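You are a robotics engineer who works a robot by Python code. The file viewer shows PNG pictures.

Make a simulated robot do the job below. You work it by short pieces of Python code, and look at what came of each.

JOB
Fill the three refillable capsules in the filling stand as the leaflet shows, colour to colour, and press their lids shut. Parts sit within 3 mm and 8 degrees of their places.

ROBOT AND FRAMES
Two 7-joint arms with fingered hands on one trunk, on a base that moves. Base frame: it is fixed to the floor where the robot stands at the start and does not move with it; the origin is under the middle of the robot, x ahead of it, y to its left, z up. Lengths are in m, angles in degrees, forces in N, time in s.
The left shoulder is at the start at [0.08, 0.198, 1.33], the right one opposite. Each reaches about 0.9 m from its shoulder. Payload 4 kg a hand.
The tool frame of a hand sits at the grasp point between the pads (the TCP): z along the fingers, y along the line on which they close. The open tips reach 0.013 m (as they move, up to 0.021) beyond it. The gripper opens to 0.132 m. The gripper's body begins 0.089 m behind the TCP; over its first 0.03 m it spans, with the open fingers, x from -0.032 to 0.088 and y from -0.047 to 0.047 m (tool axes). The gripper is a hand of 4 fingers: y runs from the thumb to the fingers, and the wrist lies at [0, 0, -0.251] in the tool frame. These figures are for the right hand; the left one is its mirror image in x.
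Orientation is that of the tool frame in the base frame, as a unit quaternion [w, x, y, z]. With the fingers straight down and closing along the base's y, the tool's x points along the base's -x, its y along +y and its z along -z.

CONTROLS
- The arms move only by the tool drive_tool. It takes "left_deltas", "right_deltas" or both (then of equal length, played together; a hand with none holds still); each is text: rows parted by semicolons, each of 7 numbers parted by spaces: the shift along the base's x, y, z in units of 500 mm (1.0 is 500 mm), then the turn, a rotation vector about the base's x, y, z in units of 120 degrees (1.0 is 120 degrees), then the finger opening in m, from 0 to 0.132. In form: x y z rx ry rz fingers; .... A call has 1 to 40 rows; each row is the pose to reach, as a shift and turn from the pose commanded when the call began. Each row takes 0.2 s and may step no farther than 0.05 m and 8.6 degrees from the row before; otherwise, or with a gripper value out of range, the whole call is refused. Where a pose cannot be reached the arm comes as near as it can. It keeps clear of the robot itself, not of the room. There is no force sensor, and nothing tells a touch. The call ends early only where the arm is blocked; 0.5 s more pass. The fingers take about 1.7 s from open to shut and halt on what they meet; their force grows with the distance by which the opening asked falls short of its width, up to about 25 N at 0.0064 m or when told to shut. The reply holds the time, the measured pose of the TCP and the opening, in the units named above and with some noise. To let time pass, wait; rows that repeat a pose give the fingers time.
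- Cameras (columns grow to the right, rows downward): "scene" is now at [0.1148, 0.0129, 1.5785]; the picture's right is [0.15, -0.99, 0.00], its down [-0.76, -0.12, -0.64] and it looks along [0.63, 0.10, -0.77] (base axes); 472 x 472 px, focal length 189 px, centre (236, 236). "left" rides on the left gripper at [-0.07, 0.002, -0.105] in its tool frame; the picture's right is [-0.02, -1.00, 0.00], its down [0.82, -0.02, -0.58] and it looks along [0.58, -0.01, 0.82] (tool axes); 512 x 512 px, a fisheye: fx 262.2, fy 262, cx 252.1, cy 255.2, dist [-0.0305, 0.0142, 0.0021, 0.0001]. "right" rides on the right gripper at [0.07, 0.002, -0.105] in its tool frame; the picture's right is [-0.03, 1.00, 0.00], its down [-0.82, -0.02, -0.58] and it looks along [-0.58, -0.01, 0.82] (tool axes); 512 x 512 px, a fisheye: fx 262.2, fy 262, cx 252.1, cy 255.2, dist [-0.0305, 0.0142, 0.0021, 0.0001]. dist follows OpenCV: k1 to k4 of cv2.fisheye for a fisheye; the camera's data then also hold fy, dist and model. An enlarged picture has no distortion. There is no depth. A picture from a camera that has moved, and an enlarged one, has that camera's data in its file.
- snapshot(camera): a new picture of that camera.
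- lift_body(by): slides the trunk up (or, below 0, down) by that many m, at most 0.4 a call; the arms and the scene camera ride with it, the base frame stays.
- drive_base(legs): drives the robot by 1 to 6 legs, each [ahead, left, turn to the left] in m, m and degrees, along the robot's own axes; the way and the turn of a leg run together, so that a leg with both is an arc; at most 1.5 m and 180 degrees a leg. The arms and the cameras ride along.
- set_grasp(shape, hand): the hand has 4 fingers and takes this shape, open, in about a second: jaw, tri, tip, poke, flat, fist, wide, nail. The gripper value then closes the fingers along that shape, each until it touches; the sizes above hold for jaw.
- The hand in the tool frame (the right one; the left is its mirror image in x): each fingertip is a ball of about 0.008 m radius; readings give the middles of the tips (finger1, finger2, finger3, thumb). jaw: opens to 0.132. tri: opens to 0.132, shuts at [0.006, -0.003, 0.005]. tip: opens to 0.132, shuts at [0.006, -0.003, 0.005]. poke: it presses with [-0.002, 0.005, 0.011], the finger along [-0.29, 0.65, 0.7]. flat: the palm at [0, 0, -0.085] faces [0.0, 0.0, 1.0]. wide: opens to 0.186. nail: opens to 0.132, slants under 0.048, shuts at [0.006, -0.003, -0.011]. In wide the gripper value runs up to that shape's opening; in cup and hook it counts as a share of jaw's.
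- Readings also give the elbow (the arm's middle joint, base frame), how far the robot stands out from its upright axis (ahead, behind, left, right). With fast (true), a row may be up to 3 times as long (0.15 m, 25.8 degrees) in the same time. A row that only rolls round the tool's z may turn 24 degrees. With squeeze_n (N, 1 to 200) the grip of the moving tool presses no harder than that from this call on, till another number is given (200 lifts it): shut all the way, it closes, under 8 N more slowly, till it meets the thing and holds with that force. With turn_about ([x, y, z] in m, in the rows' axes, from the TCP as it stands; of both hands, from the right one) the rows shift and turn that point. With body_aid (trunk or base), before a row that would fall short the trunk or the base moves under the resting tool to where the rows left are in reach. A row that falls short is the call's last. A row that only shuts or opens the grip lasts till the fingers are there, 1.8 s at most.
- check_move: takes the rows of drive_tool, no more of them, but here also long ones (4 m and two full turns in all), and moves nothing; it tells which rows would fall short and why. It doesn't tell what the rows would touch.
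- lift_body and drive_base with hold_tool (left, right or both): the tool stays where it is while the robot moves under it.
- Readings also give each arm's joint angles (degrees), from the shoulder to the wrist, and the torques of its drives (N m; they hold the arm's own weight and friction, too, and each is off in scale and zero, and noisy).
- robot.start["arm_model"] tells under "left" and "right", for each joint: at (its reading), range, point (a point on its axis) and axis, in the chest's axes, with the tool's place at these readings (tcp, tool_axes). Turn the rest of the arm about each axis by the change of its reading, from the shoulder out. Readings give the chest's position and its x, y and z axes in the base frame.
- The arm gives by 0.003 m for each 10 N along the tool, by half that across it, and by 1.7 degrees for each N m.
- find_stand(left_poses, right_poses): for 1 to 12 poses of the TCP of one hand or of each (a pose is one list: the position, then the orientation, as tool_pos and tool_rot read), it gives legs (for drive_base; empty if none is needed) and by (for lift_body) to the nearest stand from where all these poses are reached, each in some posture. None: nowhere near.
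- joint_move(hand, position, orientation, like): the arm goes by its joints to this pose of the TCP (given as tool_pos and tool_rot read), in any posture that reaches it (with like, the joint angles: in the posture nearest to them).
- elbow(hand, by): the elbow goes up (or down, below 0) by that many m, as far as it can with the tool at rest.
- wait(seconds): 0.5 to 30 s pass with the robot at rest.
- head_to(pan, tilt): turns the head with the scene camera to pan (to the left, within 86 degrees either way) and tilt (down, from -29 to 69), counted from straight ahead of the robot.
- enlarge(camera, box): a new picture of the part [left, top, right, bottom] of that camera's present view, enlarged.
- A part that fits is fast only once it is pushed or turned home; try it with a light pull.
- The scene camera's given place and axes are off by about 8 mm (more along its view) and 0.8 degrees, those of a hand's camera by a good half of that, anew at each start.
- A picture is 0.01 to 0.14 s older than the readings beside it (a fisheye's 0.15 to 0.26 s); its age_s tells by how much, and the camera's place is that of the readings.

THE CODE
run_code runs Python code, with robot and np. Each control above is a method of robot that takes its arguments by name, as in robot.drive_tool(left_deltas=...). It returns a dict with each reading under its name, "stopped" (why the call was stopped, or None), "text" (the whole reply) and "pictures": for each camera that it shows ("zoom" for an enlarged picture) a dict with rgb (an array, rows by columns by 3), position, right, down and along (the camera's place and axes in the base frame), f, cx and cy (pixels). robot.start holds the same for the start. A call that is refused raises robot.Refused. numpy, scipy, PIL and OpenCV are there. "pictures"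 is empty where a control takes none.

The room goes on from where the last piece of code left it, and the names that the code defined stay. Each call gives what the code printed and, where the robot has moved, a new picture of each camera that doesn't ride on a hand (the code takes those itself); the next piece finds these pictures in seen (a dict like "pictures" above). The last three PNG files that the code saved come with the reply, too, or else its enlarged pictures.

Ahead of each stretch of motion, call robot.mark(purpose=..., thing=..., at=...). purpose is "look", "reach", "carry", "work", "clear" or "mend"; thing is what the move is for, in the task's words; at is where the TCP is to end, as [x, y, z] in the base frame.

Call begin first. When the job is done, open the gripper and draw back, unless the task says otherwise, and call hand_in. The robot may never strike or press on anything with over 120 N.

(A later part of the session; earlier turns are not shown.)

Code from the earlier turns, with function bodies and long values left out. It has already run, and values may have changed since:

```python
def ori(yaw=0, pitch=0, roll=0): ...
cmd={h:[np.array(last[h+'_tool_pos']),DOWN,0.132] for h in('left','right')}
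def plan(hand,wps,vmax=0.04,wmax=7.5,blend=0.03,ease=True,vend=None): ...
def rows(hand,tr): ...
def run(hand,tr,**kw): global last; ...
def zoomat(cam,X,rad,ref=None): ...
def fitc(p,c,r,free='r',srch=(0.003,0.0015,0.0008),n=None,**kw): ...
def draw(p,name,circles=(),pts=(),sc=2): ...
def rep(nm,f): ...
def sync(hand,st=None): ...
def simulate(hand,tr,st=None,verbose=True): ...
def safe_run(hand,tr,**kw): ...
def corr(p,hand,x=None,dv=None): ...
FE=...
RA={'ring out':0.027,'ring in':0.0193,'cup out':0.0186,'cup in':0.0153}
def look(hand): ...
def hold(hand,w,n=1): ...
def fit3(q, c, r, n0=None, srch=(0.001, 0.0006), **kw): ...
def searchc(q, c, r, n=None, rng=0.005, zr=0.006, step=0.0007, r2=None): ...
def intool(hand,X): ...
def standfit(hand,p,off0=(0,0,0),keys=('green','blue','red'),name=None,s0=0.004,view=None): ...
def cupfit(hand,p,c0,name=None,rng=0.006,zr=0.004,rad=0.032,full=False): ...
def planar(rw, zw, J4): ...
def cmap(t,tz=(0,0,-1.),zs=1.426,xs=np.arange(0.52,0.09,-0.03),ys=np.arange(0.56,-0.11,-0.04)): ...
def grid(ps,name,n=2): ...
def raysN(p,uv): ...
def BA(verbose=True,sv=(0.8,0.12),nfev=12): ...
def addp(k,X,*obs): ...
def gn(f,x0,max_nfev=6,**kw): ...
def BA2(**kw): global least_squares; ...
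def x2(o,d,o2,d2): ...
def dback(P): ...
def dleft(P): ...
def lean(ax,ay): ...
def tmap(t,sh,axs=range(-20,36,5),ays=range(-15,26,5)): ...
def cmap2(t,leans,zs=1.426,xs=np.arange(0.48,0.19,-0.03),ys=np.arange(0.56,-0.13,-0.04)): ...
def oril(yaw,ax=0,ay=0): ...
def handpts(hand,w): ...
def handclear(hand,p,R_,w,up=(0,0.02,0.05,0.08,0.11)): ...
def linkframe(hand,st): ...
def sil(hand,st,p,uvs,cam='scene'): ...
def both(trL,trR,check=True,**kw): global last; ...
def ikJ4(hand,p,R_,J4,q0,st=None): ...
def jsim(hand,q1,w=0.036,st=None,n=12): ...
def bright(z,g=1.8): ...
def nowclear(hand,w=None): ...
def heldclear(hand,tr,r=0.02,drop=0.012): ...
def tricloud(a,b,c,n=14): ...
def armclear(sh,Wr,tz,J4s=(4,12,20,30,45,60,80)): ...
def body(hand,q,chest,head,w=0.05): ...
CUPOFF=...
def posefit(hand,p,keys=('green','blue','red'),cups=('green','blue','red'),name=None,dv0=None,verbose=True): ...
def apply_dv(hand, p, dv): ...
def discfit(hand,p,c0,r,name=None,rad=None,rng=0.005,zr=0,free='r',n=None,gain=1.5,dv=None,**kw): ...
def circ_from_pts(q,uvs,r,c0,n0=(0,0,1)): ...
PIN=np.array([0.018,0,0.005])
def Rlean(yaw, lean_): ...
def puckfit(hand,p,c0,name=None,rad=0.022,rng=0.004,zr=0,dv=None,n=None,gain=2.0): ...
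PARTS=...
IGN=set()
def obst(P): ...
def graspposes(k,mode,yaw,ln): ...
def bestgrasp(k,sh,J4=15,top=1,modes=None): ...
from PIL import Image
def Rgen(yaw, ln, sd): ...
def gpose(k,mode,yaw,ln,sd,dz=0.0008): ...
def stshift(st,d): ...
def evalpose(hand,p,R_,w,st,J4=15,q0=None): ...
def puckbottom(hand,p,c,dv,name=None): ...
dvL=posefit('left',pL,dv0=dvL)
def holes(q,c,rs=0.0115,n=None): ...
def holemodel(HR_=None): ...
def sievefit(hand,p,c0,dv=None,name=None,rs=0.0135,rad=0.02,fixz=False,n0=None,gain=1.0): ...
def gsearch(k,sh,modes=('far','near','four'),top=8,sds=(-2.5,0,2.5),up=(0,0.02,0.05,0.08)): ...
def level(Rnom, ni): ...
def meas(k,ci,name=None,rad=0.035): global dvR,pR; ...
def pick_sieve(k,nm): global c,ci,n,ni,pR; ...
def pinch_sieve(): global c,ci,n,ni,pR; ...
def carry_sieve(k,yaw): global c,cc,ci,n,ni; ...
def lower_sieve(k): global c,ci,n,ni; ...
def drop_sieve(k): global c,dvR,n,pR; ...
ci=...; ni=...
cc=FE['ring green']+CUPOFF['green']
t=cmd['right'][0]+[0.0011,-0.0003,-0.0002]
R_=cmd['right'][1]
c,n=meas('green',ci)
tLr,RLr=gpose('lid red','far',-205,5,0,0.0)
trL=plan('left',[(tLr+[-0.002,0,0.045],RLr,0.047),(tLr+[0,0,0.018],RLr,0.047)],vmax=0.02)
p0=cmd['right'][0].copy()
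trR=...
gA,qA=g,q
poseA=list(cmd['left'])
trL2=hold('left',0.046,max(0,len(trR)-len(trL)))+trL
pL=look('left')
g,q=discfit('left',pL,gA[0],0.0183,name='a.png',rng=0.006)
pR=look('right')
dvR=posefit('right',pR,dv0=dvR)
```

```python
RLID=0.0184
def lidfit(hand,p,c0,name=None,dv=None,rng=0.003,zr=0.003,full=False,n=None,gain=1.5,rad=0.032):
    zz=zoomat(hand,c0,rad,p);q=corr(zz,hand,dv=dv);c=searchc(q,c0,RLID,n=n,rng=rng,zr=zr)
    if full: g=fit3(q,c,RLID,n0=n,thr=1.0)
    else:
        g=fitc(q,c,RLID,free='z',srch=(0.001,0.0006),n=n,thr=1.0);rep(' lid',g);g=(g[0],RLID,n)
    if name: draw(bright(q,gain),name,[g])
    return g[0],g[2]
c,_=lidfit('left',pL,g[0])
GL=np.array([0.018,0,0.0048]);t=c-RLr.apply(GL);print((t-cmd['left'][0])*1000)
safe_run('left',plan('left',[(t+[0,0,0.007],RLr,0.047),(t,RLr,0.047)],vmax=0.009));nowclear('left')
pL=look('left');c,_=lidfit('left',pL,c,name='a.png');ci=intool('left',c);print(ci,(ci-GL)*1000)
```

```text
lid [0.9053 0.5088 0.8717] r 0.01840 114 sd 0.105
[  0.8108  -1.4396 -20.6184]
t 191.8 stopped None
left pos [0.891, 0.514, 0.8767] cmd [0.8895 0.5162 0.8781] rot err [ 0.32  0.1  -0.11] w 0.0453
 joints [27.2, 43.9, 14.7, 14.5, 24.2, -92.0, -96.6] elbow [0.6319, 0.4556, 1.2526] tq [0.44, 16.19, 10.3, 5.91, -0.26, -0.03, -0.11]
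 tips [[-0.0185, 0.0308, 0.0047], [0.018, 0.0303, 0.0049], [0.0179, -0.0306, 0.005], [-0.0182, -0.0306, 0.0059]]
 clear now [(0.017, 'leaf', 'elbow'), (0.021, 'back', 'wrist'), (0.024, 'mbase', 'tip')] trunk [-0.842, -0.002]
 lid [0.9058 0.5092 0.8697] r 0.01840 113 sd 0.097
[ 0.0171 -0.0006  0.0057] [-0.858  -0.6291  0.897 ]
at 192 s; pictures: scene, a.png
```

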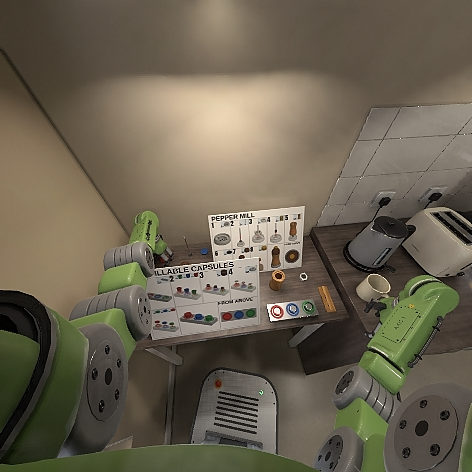

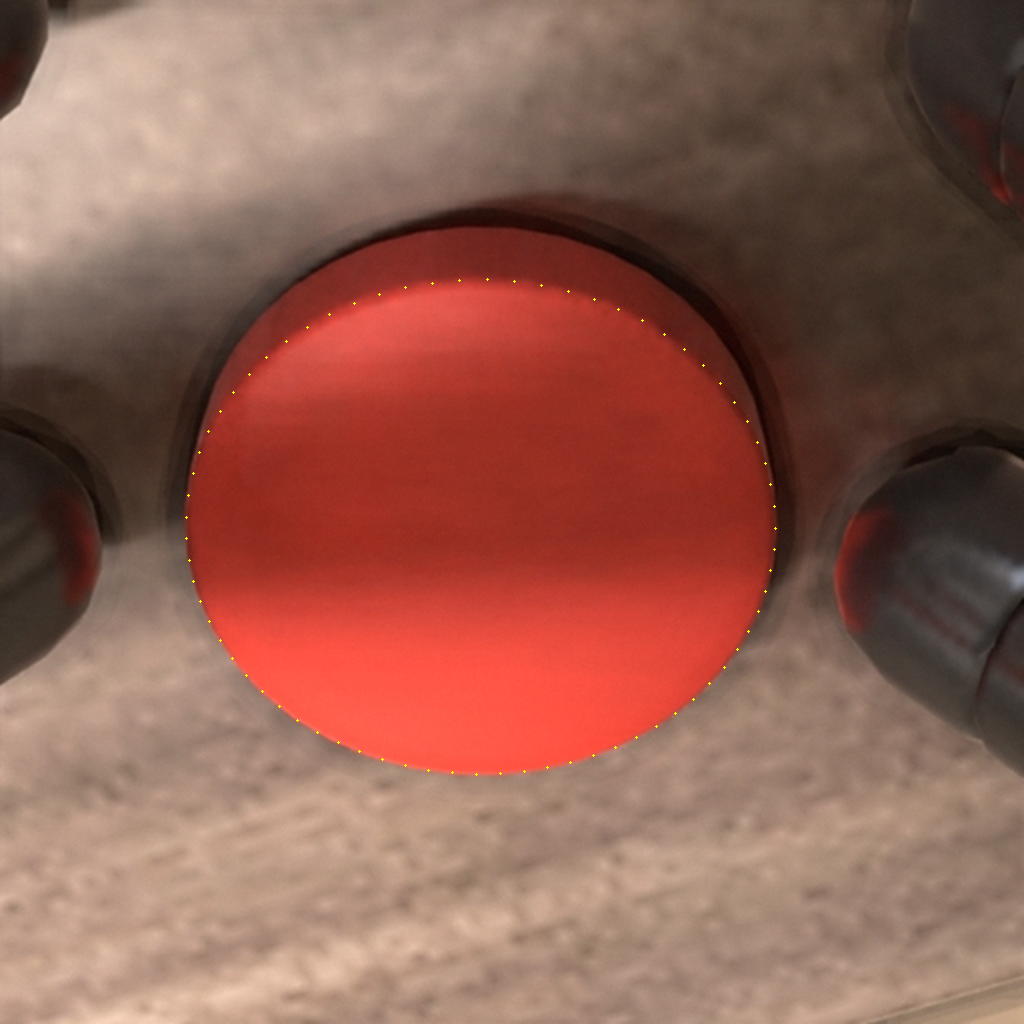

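```python
def pinch_lid(k,R_,dz=0.0007,lift=(0,0,0.02)):
    global pL,c,n,ci,ni
    t=cmd['left'][0]+cmd['left'][1].apply([0.5*(ci[0]-0.018),0.5*ci[1],0])-[0,0,dz]
    run('left',[(t,cmd['left'][1],cmd['left'][2]),(t,cmd['left'][1],0.029)],squeeze_n=6)
    pL=look('left');c,n=lidfit('left',pL,c,name='a.png',full=True);ci=intool('left',c);print(ci)
    if np.degrees(np.arccos(n[2]))>6: print('tilted');return False
    robot.mark(purpose='carry',thing='%s lid to the %s cup'%(k,k),at=(FE['ring '+k]+[-0.017,0,0.03]).round(3).tolist())
    p0=cmd['left'][0].copy()
    safe_run('left',plan('left',[(p0+np.array(lift),R_,0.029)],vmax=0.008));nowclear('left')
    pL=look('left');c,n=lidfit('left',pL,cmd['left'][0]+cmd['left'][1].apply(ci),name='b.png',full=True);ci=intool('left',c);ni=cmd['left'][1].inv().apply(n);print(ci)
    return True
pinch_lid('red',RLr)
```

```text
t 193.3 stopped None
left pos [0.8898, 0.5144, 0.8761] cmd [0.8902 0.516  0.8763] rot err [-0.21  0.03 -0.09] w 0.0305
 joints [27.4, 43.6, 15.0, 14.5, 24.4, -92.1, -96.8] elbow [0.629, 0.4564, 1.2523] tq [-0.17, 15.5, 9.69, 5.43, -0.27, -0.04, -0.04]
 tips [[-0.0179, 0.0222, 0.0044], [0.0179, 0.025, 0.006], [0.0184, -0.0254, 0.0058], [-0.0184, -0.0216, 0.0048]]
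  fit3 [0.9056 0.5077 0.871 ] tilt [-0.45 -0.06] 84 / 102 sd 0.087
[0.0186 0.0006 0.0053]
t 194.6 stopped None
left pos [0.8894, 0.5143, 0.8954] cmd [0.8895 0.5159 0.8978] rot err [-0.13  0.2  -0.2 ] w 0.0296
 joints [27.6, 38.9, 23.3, 14.6, 26.8, -97.1, -95.2] elbow [0.621, 0.4583, 1.2513] tq [-0.3, 16.52, 11.1, 5.88, 0.0, -0.27, -0.07]
 tips [[-0.0183, 0.0228, 0.0044], [0.0177, 0.0243, 0.0059], [0.0184, -0.0254, 0.0058], [-0.0183, -0.0229, 0.0052]]
 clear now [(0.021, 'leaf', 'elbow'), (0.022, 'back', 'wrist'), (0.023, 'mbase', 'tip')] trunk [-0.842, -0.002]
  fit3 [0.9058 0.5096 0.8884] tilt [0.16 0.26] 85 / 96 sd 0.107
[ 0.0184 -0.0002  0.0057]
at 195 s; pictures: scene, a.png, b.png
```

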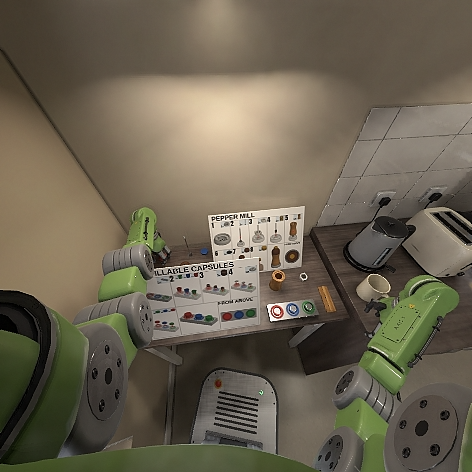

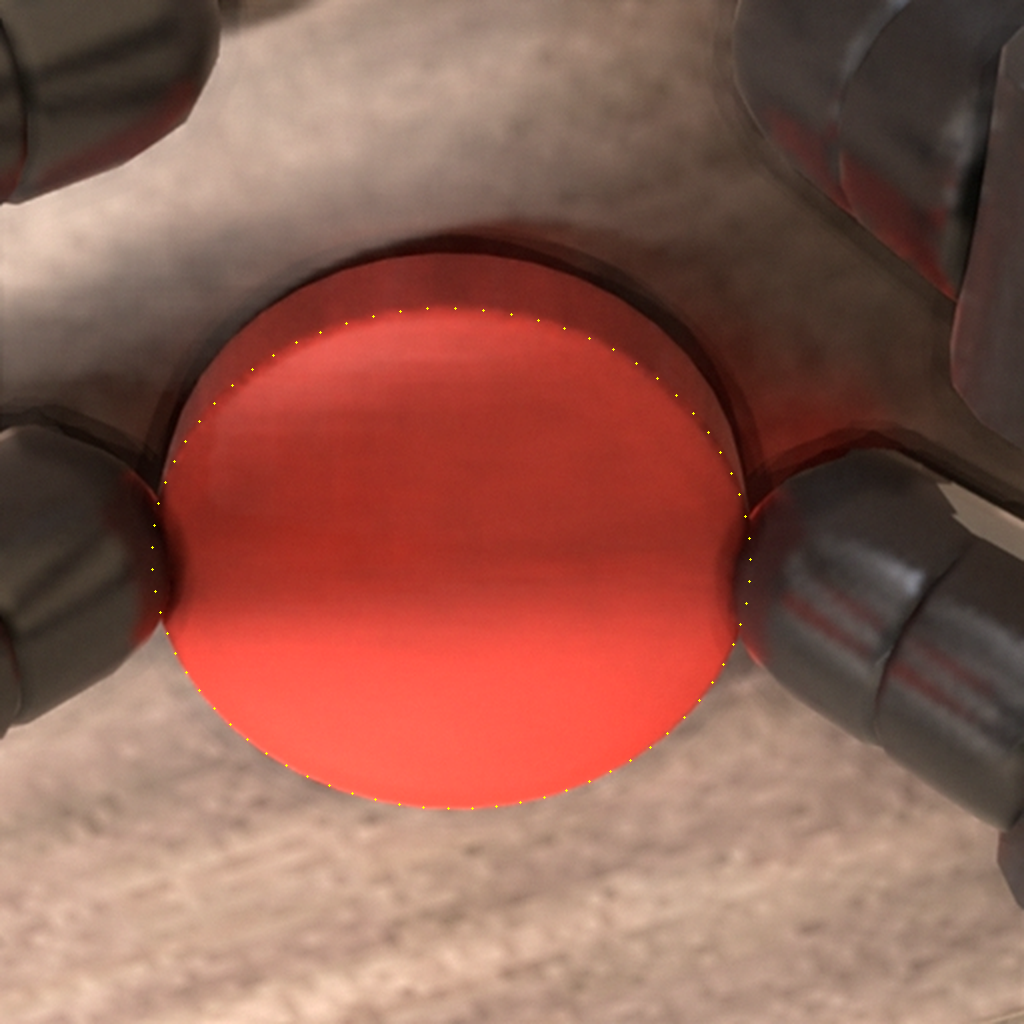

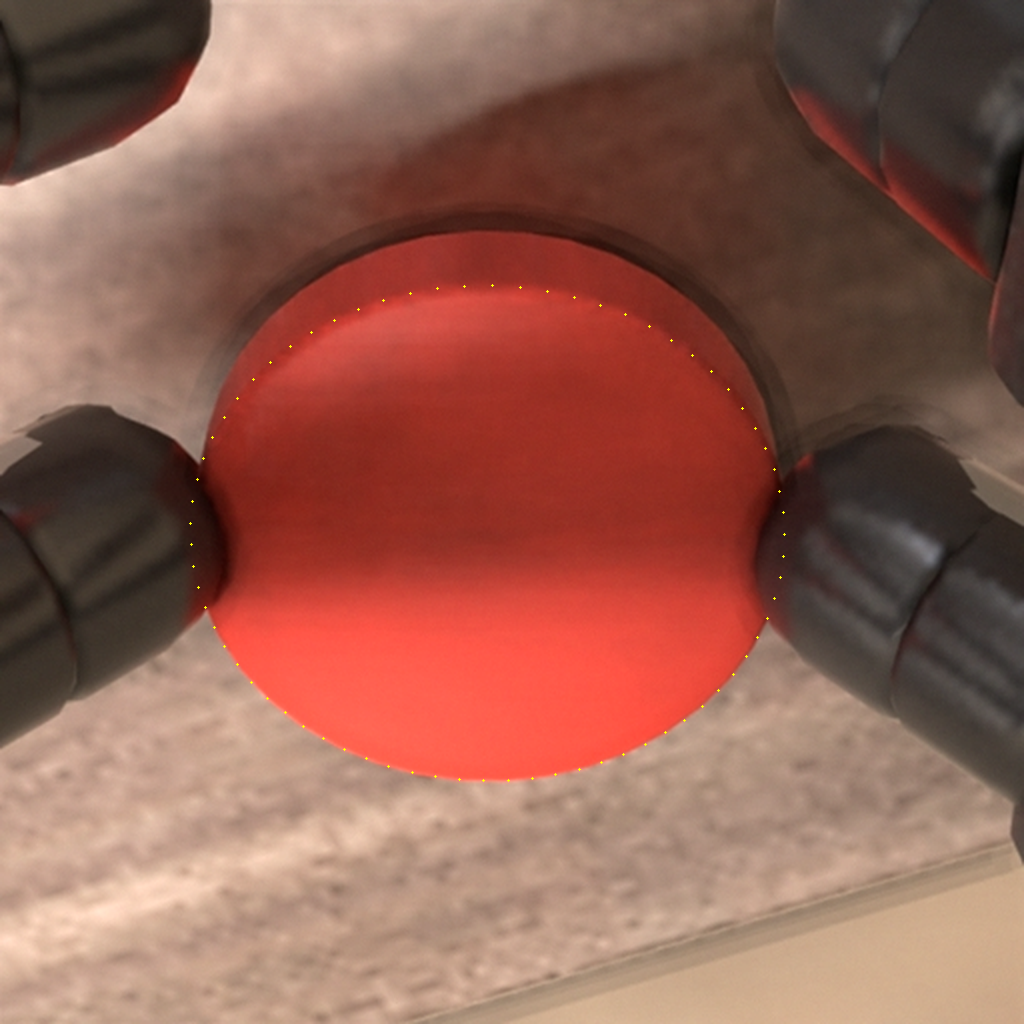

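```python
del PARTS['lid red'];IGN.clear()
def measlid(k,name=None,rname=None):
    global pL,dvL,c,n,ci,ni,pR,dvR
    ks=tuple(x for x in('green','blue','red') if x not in LIDS)
    pL=look('left');dvL=posefit('left',pL,dv0=dvL,cups=tuple(x for x in ks if x!=k));apply_dv('left',pL,dvL)
    c,n=lidfit('left',pL,cmd['left'][0]+cmd['left'][1].apply(ci),name=name,full=True,dv=dvL,n=cmd['left'][1].apply(ni),gain=1.0,rad=0.036,rng=0.002,zr=0.002)
    cc=FE['ring '+k]+CUPOFF[k];print(' in tool',intool('left',c),'off',((c-cc)*1000).round(2))
    if rname:
        pR=look('right');zz=zoomat('right',cc+[0,0,0.006],0.04,pR);Image.fromarray(zz['rgb'][::-1,::-1].astype(np.uint8)).resize((1024,1024),Image.BICUBIC).save(rname)
LIDS=set()
cc=FE['ring red']+CUPOFF['red'];RP=level(Rlean(-157,5),ni);tP=cc+[0,0,0.011+0.010]-RP.apply(ci);print(tP)
w=0.029;p0=cmd['left'][0].copy()
trL=plan('left',[(p0+[-0.012,-0.004,0.075],RLr,w),((0.845,0.475,1.05),Rgen(-198,2,0),w),((0.80,0.33,1.115),Rgen(-185,-1,0),w),((0.775,0.02,1.125),Rgen(-165,0,0),w),((0.61,-0.012,1.075),RP,w),(tP+[0,-0.003,0.05],RP,w),(tP,RP,w)],blend=0.07)
q=simulate('left',trL,verbose=False);print(q.round(0),len(trL))
safe_run('left',trL);nowclear('left')
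measlid('red','a.png','b.png')
Image.fromarray(pL['rgb'].astype(np.uint8)).resize((1024,1024),Image.BICUBIC).save('l.png')
```

```text
[0.5473 0.0166 0.9301]
worst (0.013, 'cups', 'tip', 26)
[ -44.  -11.   81.   15.   37. -104.   27.] 27
t 201.2 stopped None
left pos [0.5472, 0.0143, 0.9301] cmd [0.5473 0.0166 0.9301] rot err [ 0.04  0.18 -0.14] w 0.03
 joints [-43.8, -11.1, 75.5, 25.8, 41.0, -110.9, 30.2] elbow [0.4226, 0.2901, 1.2145] tq [-0.13, 10.35, 11.63, 6.51, 0.07, 0.03, -0.14]
 tips [[-0.0183, 0.0228, 0.0044], [0.018, 0.0226, 0.0051], [0.0177, -0.0234, 0.0061], [-0.0183, -0.0229, 0.0052]]
 clear now [(0.013, 'cups', 'tip'), (0.028, 'stand', 'tip'), (0.032, 'leaf', 'finger')] trunk [-0.842, -0.002]
 pose dv [-1.37 -0.72  1.05  0.02 -0.05  0.04] [('green', 'ring out', 64), ('green', 'ring in', 16), ('green', 'cup', 98), ('blue', 'ring out', 93), ('blue', 'cup', 28), ('red', 'ring out', 77), ('red', 'ring in', 29)] inl 0.99 sd 0.107
  fit3 [0.5634 0.0214 0.9226] tilt [0.08 0.65] 97 / 105 sd 0.071
 in tool [ 0.0191 -0.0003  0.0056] off [-0.23 -2.31 20.8 ]
at 201 s; pictures: scene, a.png, b.png, l.png
```

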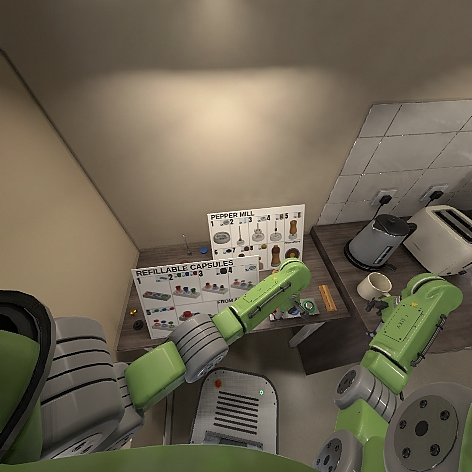

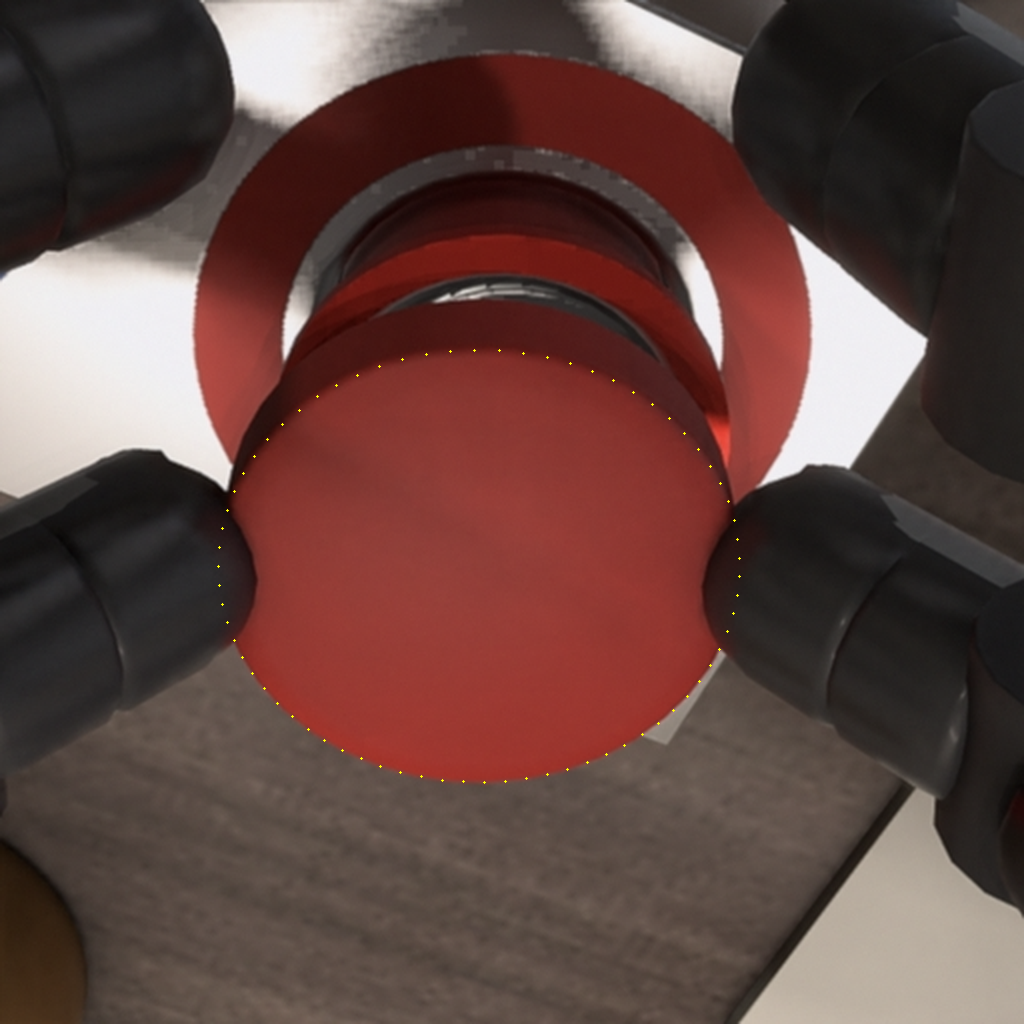

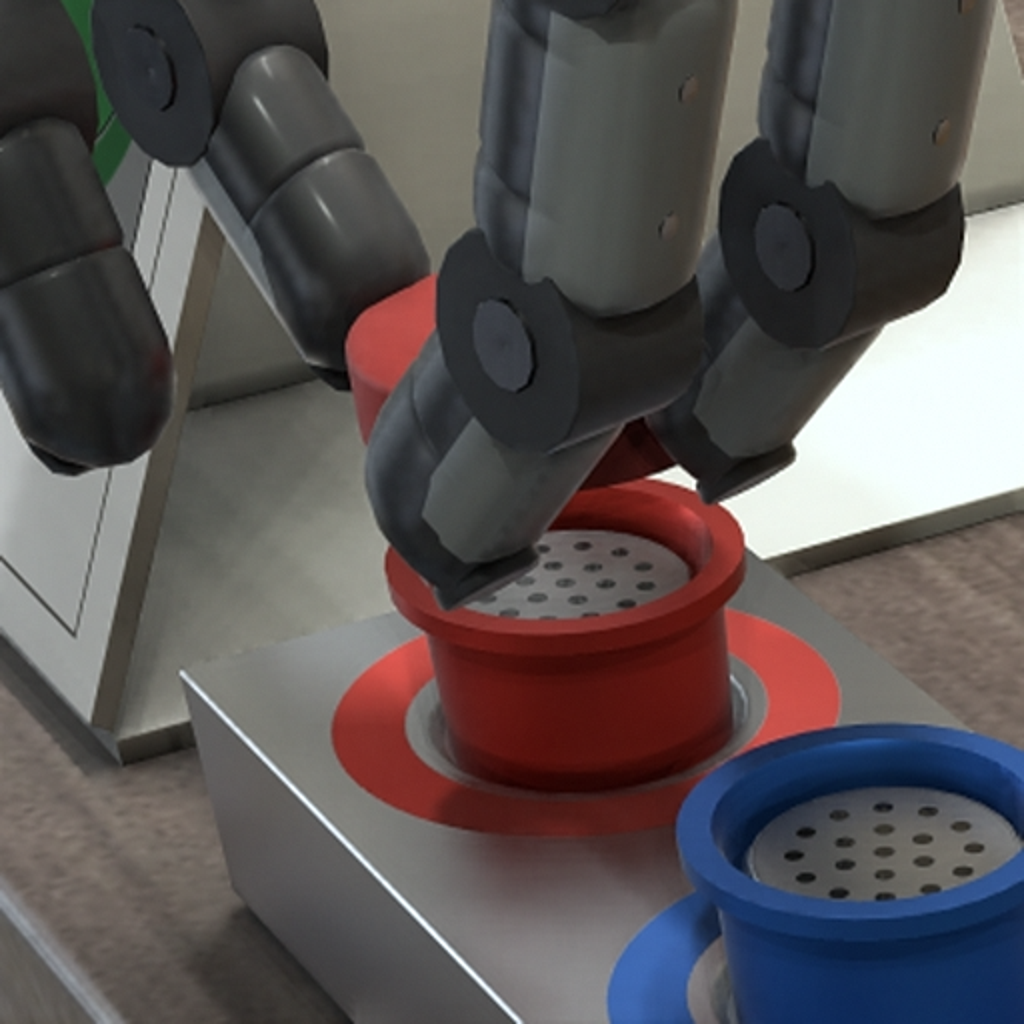

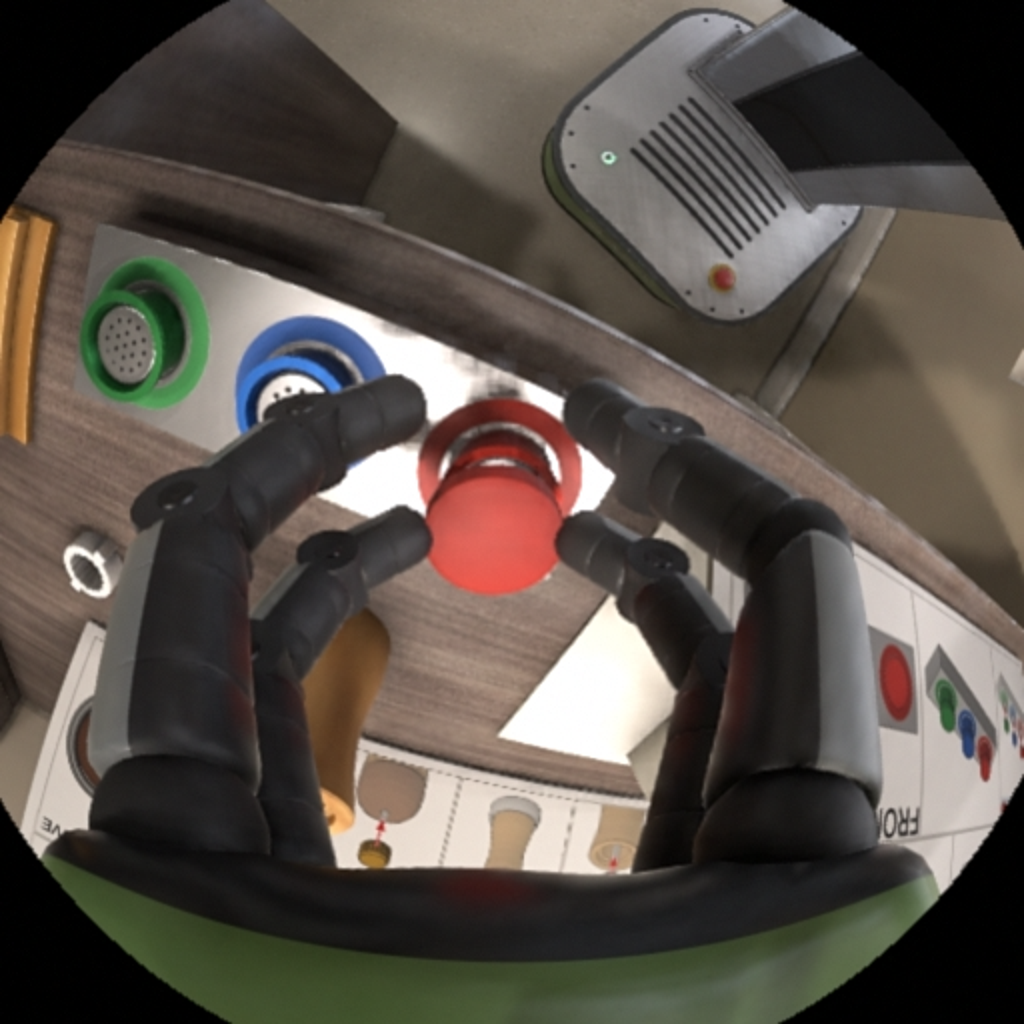

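```python
def cupxy(hand,p,k,dv):
    cc=FE['ring '+k]+CUPOFF[k];q=corr(zoomat(hand,cc,0.028,p),hand,dv=dv);g=fitc(q,cc,RA['cup in'],free='',srch=(0.001,0.0006),thr=1.5);rep(' cup',g);print('   cup moved',((g[0]-cc)*1000).round(2));return g[0]
dvR=posefit('right',pR,dv0=dvR,cups=());cupxy('right',pR,'red',dvR)
ci=intool('left',c);ni=cmd['left'][1].inv().apply(n);RP=level(cmd['left'][1],ni)
t=cc+[0,0,0.0135]-RP.apply(ci);print((t-cmd['left'][0])*1000)
safe_run('left',plan('left',[(t+[0,0,0.003],RP,w),(t,RP,w)],vmax=0.006))
measlid('red','a.png','b.png')
```

```text
pose dv [ 0.48  1.79 -0.33 -0.07  0.15  0.02] [('green', 'ring out', 121), ('green', 'ring in', 47), ('blue', 'ring out', 92), ('blue', 'ring in', 54), ('red', 'ring out', 90), ('red', 'ring in', 61)] inl 1.0 sd 0.06
 cup [0.5637 0.0236 0.9018] r 0.01519 68 sd 0.143
   cup moved [ 0.09 -0.15  0.  ]
[ 0.2236  2.2306 -7.4128]
t 203.1 stopped None
left pos [0.5476, 0.0169, 0.9223] cmd [0.5467 0.0162 0.9225] rot err [-0.06  0.15 -0.1 ] w 0.0302
 joints [-43.9, -10.7, 74.5, 25.5, 40.4, -110.3, 29.9] elbow [0.4235, 0.2934, 1.2136] tq [-0.27, 10.12, 11.69, 6.63, 0.1, -0.04, -0.11]
 tips [[-0.0183, 0.0228, 0.0044], [0.018, 0.0226, 0.0051], [0.0192, -0.0237, 0.0055], [-0.0183, -0.0229, 0.0052]]
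 pose dv [-0.04  0.1  -0.35 -0.07 -0.02 -0.01] [('green', 'ring out', 74), ('green', 'ring in', 25), ('green', 'cup', 98), ('blue', 'ring out', 85), ('blue', 'cup', 28), ('red', 'ring out', 74), ('red', 'ring in', 12)] inl 0.98 sd 0.115
  fit3 [0.5642 0.0238 0.9149] tilt [ 0.13 -0.26] 99 / 107 sd 0.075
 in tool [0.0192 0.     0.0057] off [ 0.6   0.06 13.07]
at 203 s; pictures: scene, a.png, b.png
```

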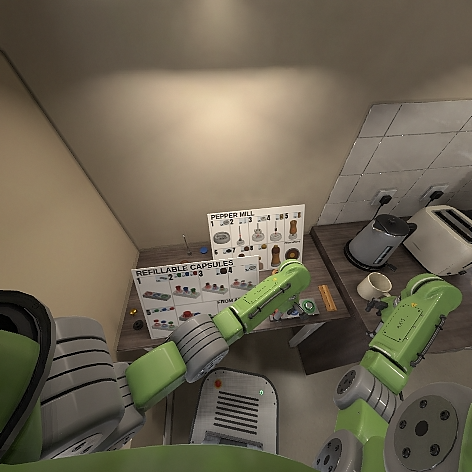

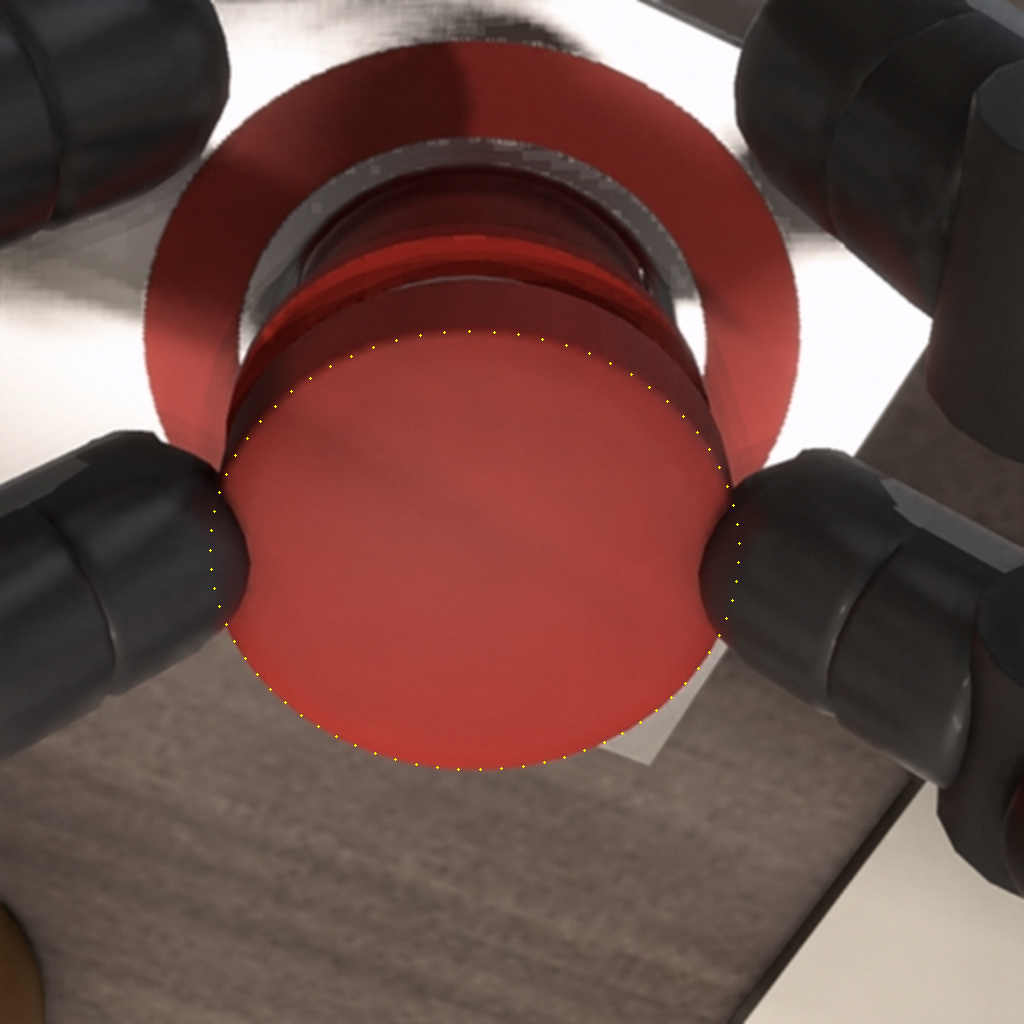

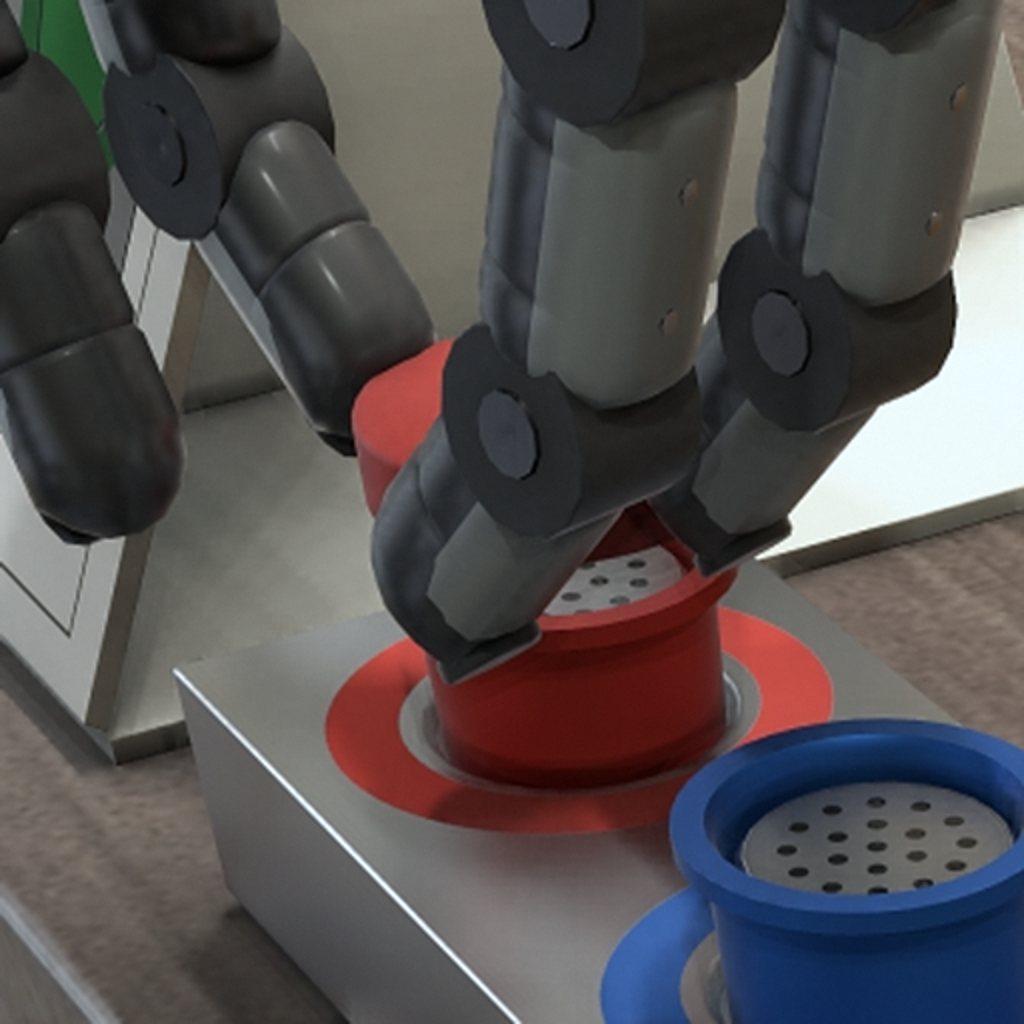

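```python
t=cmd['left'][0]+[-0.0004,0,-0.007]
safe_run('left',plan('left',[(t,cmd['left'][1],w)],vmax=0.003))
measlid('red','a.png','b.png')
```

```text
t 204.4 stopped None
left pos [0.5479, 0.0177, 0.9158] cmd [0.5467 0.0165 0.9152] rot err [ 0.06  0.11 -0.09] w 0.0302
 joints [-43.8, -10.4, 73.5, 25.5, 39.8, -109.2, 29.3] elbow [0.4198, 0.293, 1.2117] tq [-0.08, 8.69, 11.02, 6.24, -0.07, -0.12, -0.14]
 tips [[-0.0183, 0.0228, 0.0044], [0.018, 0.0226, 0.0051], [0.0182, -0.022, 0.0051], [-0.0183, -0.0229, 0.0052]]
 pose dv [ 0.    0.13  0.35 -0.03 -0.05  0.08] [('green', 'ring out', 66), ('green', 'ring in', 16), ('green', 'cup', 92), ('blue', 'ring out', 83), ('blue', 'cup', 29), ('red', 'ring out', 86), ('red', 'ring in', 9)] inl 0.99 sd 0.116
  fit3 [0.5642 0.0238 0.9096] tilt [ 0.16 -0.3 ] 96 / 103 sd 0.057
 in tool [0.019  0.0002 0.0053] off [0.57 0.01 7.74]
at 204 s; pictures: scene, a.png, b.png
```

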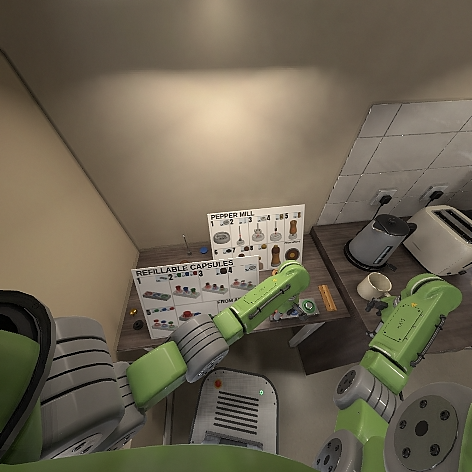

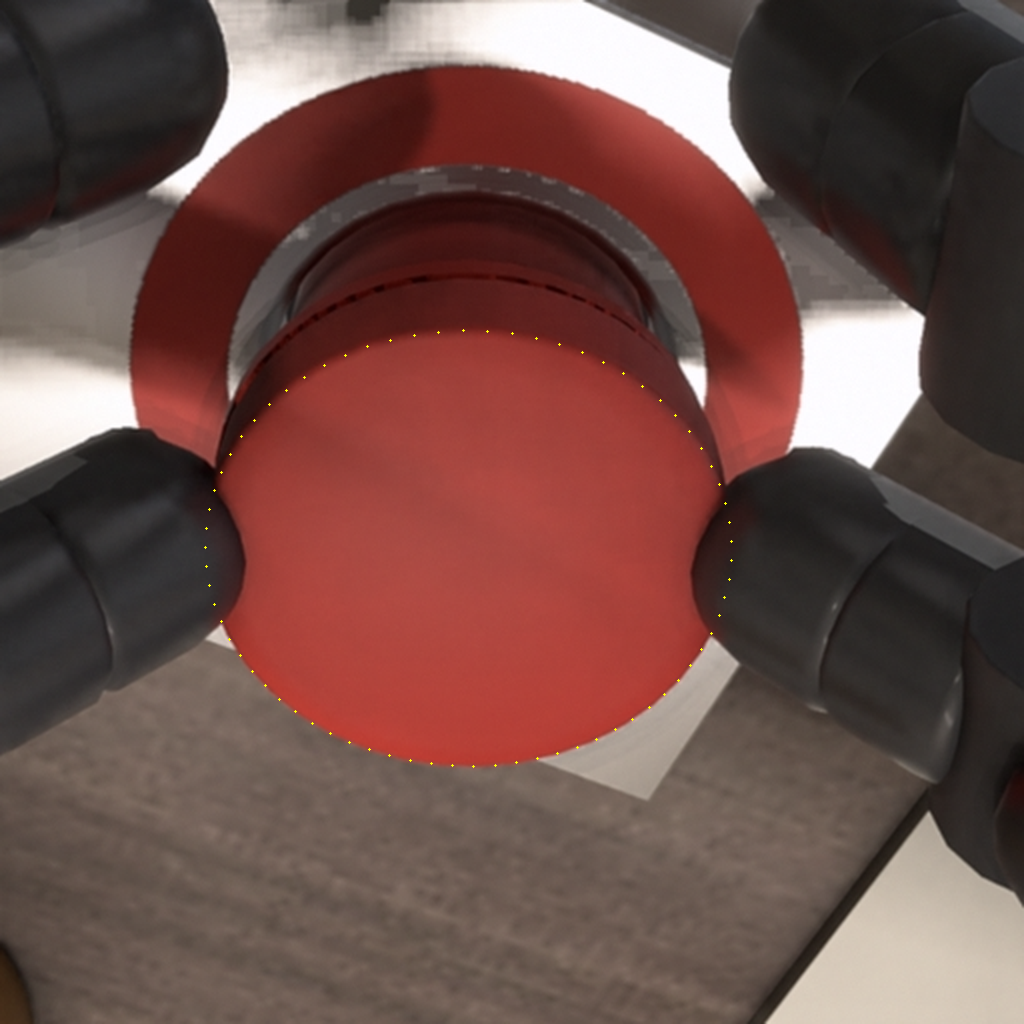

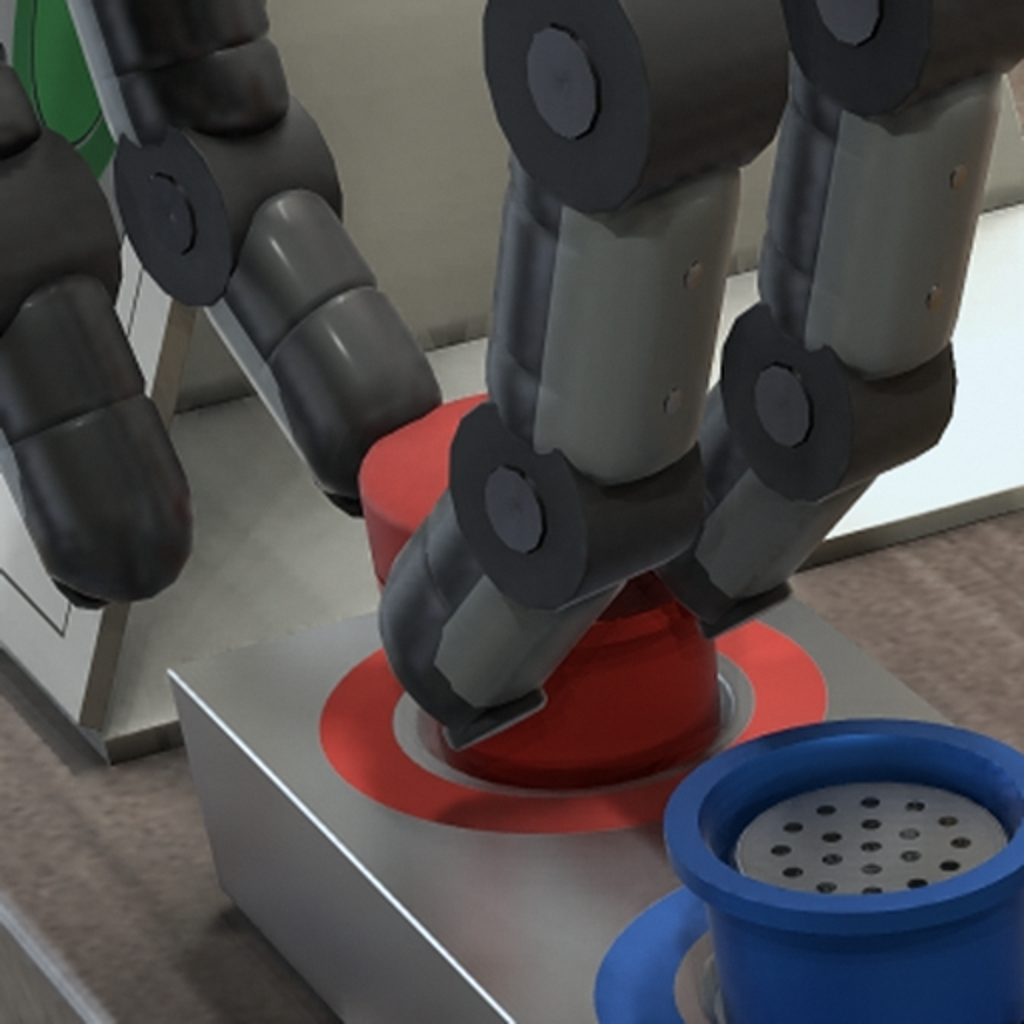

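```python
def lidstate(k,name=None,rname=None,h=0.0077,left=True):
    global pL,dvL,pR,dvR
    cc=FE['ring '+k]+CUPOFF[k];ks=tuple(x for x in('green','blue','red') if x not in LIDS);out=None
    if left:
        pL=look('left');dvL=posefit('left',pL,dv0=dvL,cups=ks,verbose=False);apply_dv('left',pL,dvL)
        c,n=lidfit('left',pL,cc+[0,0,h],name=name,full=True,dv=dvL,gain=1.0,rad=0.036,rng=0.002,zr=0.002);print(' L: lid off',((c-cc)*1000).round(2));out=c
    if rname:
        pR=look('right');dvR=posefit('right',pR,dv0=dvR,cups=ks,verbose=False);zz=zoomat('right',cc+[0,0,0.002],0.03,pR)
        Image.fromarray(np.clip(zz['rgb'][::-1,::-1].astype(float)*1.3,0,255).astype(np.uint8)).resize((1024,1024),Image.BICUBIC).save(rname)
    return out
LIDS.add('red')
robot.mark(purpose='work',thing='red lid, press shut',at=(cmd['left'][0]+[0,0,0.004]).round(3).tolist())
run('left',hold('left',0.052,1))
cl=lidstate('red','a.png','b.png')
RP=cmd['left'][1];t=cl+[0,0,0.0105+0.005]-RP.apply(PIN)
safe_run('left',plan('left',[(t,RP,0.052)],vmax=0.01)+[(t,RP,0.0)],squeeze_n=25)
pL=look('left');dvL=posefit('left',pL,dv0=dvL,cups=('green','blue'),verbose=False);apply_dv('left',pL,dvL);print('lid in tool',intool('left',cl))
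pR=look('right');zz=zoomat('right',cc+[0,0,0.01],0.04,pR);Image.fromarray(zz['rgb'][::-1,::-1].astype(np.uint8)).resize((1024,1024),Image.BICUBIC).save('c.png')
```

```text
t 205.7 stopped None
left pos [0.5485, 0.0179, 0.916] cmd [0.5471 0.0166 0.9164] rot err [ 0.01  0.2  -0.11] w 0.0489
 joints [-43.8, -10.4, 73.4, 25.5, 39.8, -109.2, 29.3] elbow [0.4198, 0.293, 1.2117] tq [-0.56, 9.72, 12.06, 6.65, 0.14, -0.09, -0.05]
 tips [[-0.0179, 0.0343, 0.0053], [0.0183, 0.0261, 0.0031], [0.0174, -0.0262, 0.0046], [-0.018, -0.0338, 0.0045]]
  fit3 [0.5645 0.0241 0.9115] tilt [ 0.11 -0.02] 99 / 106 sd 0.065
 L: lid off [0.84 0.31 9.64]
t 209.1 stopped None
left pos [0.5486, 0.0163, 0.9339] cmd [0.5484 0.0171 0.9334] rot err [-0.04  0.11 -0.13] w 0.0001
 joints [-43.8, -11.1, 76.5, 25.2, 41.3, -112.1, 30.9] elbow [0.4199, 0.2906, 1.2187] tq [-0.35, 9.78, 11.74, 6.76, 0.1, 0.0, -0.1]
 tips [[-0.0179, 0.0074, 0.0062], [0.0178, 0.0072, 0.0061], [0.0177, -0.0052, 0.0066], [-0.018, -0.0064, 0.0058]]
lid in tool [ 0.0194 -0.0006  0.0171]
at 209 s; pictures: scene, a.png, b.png, c.png
```

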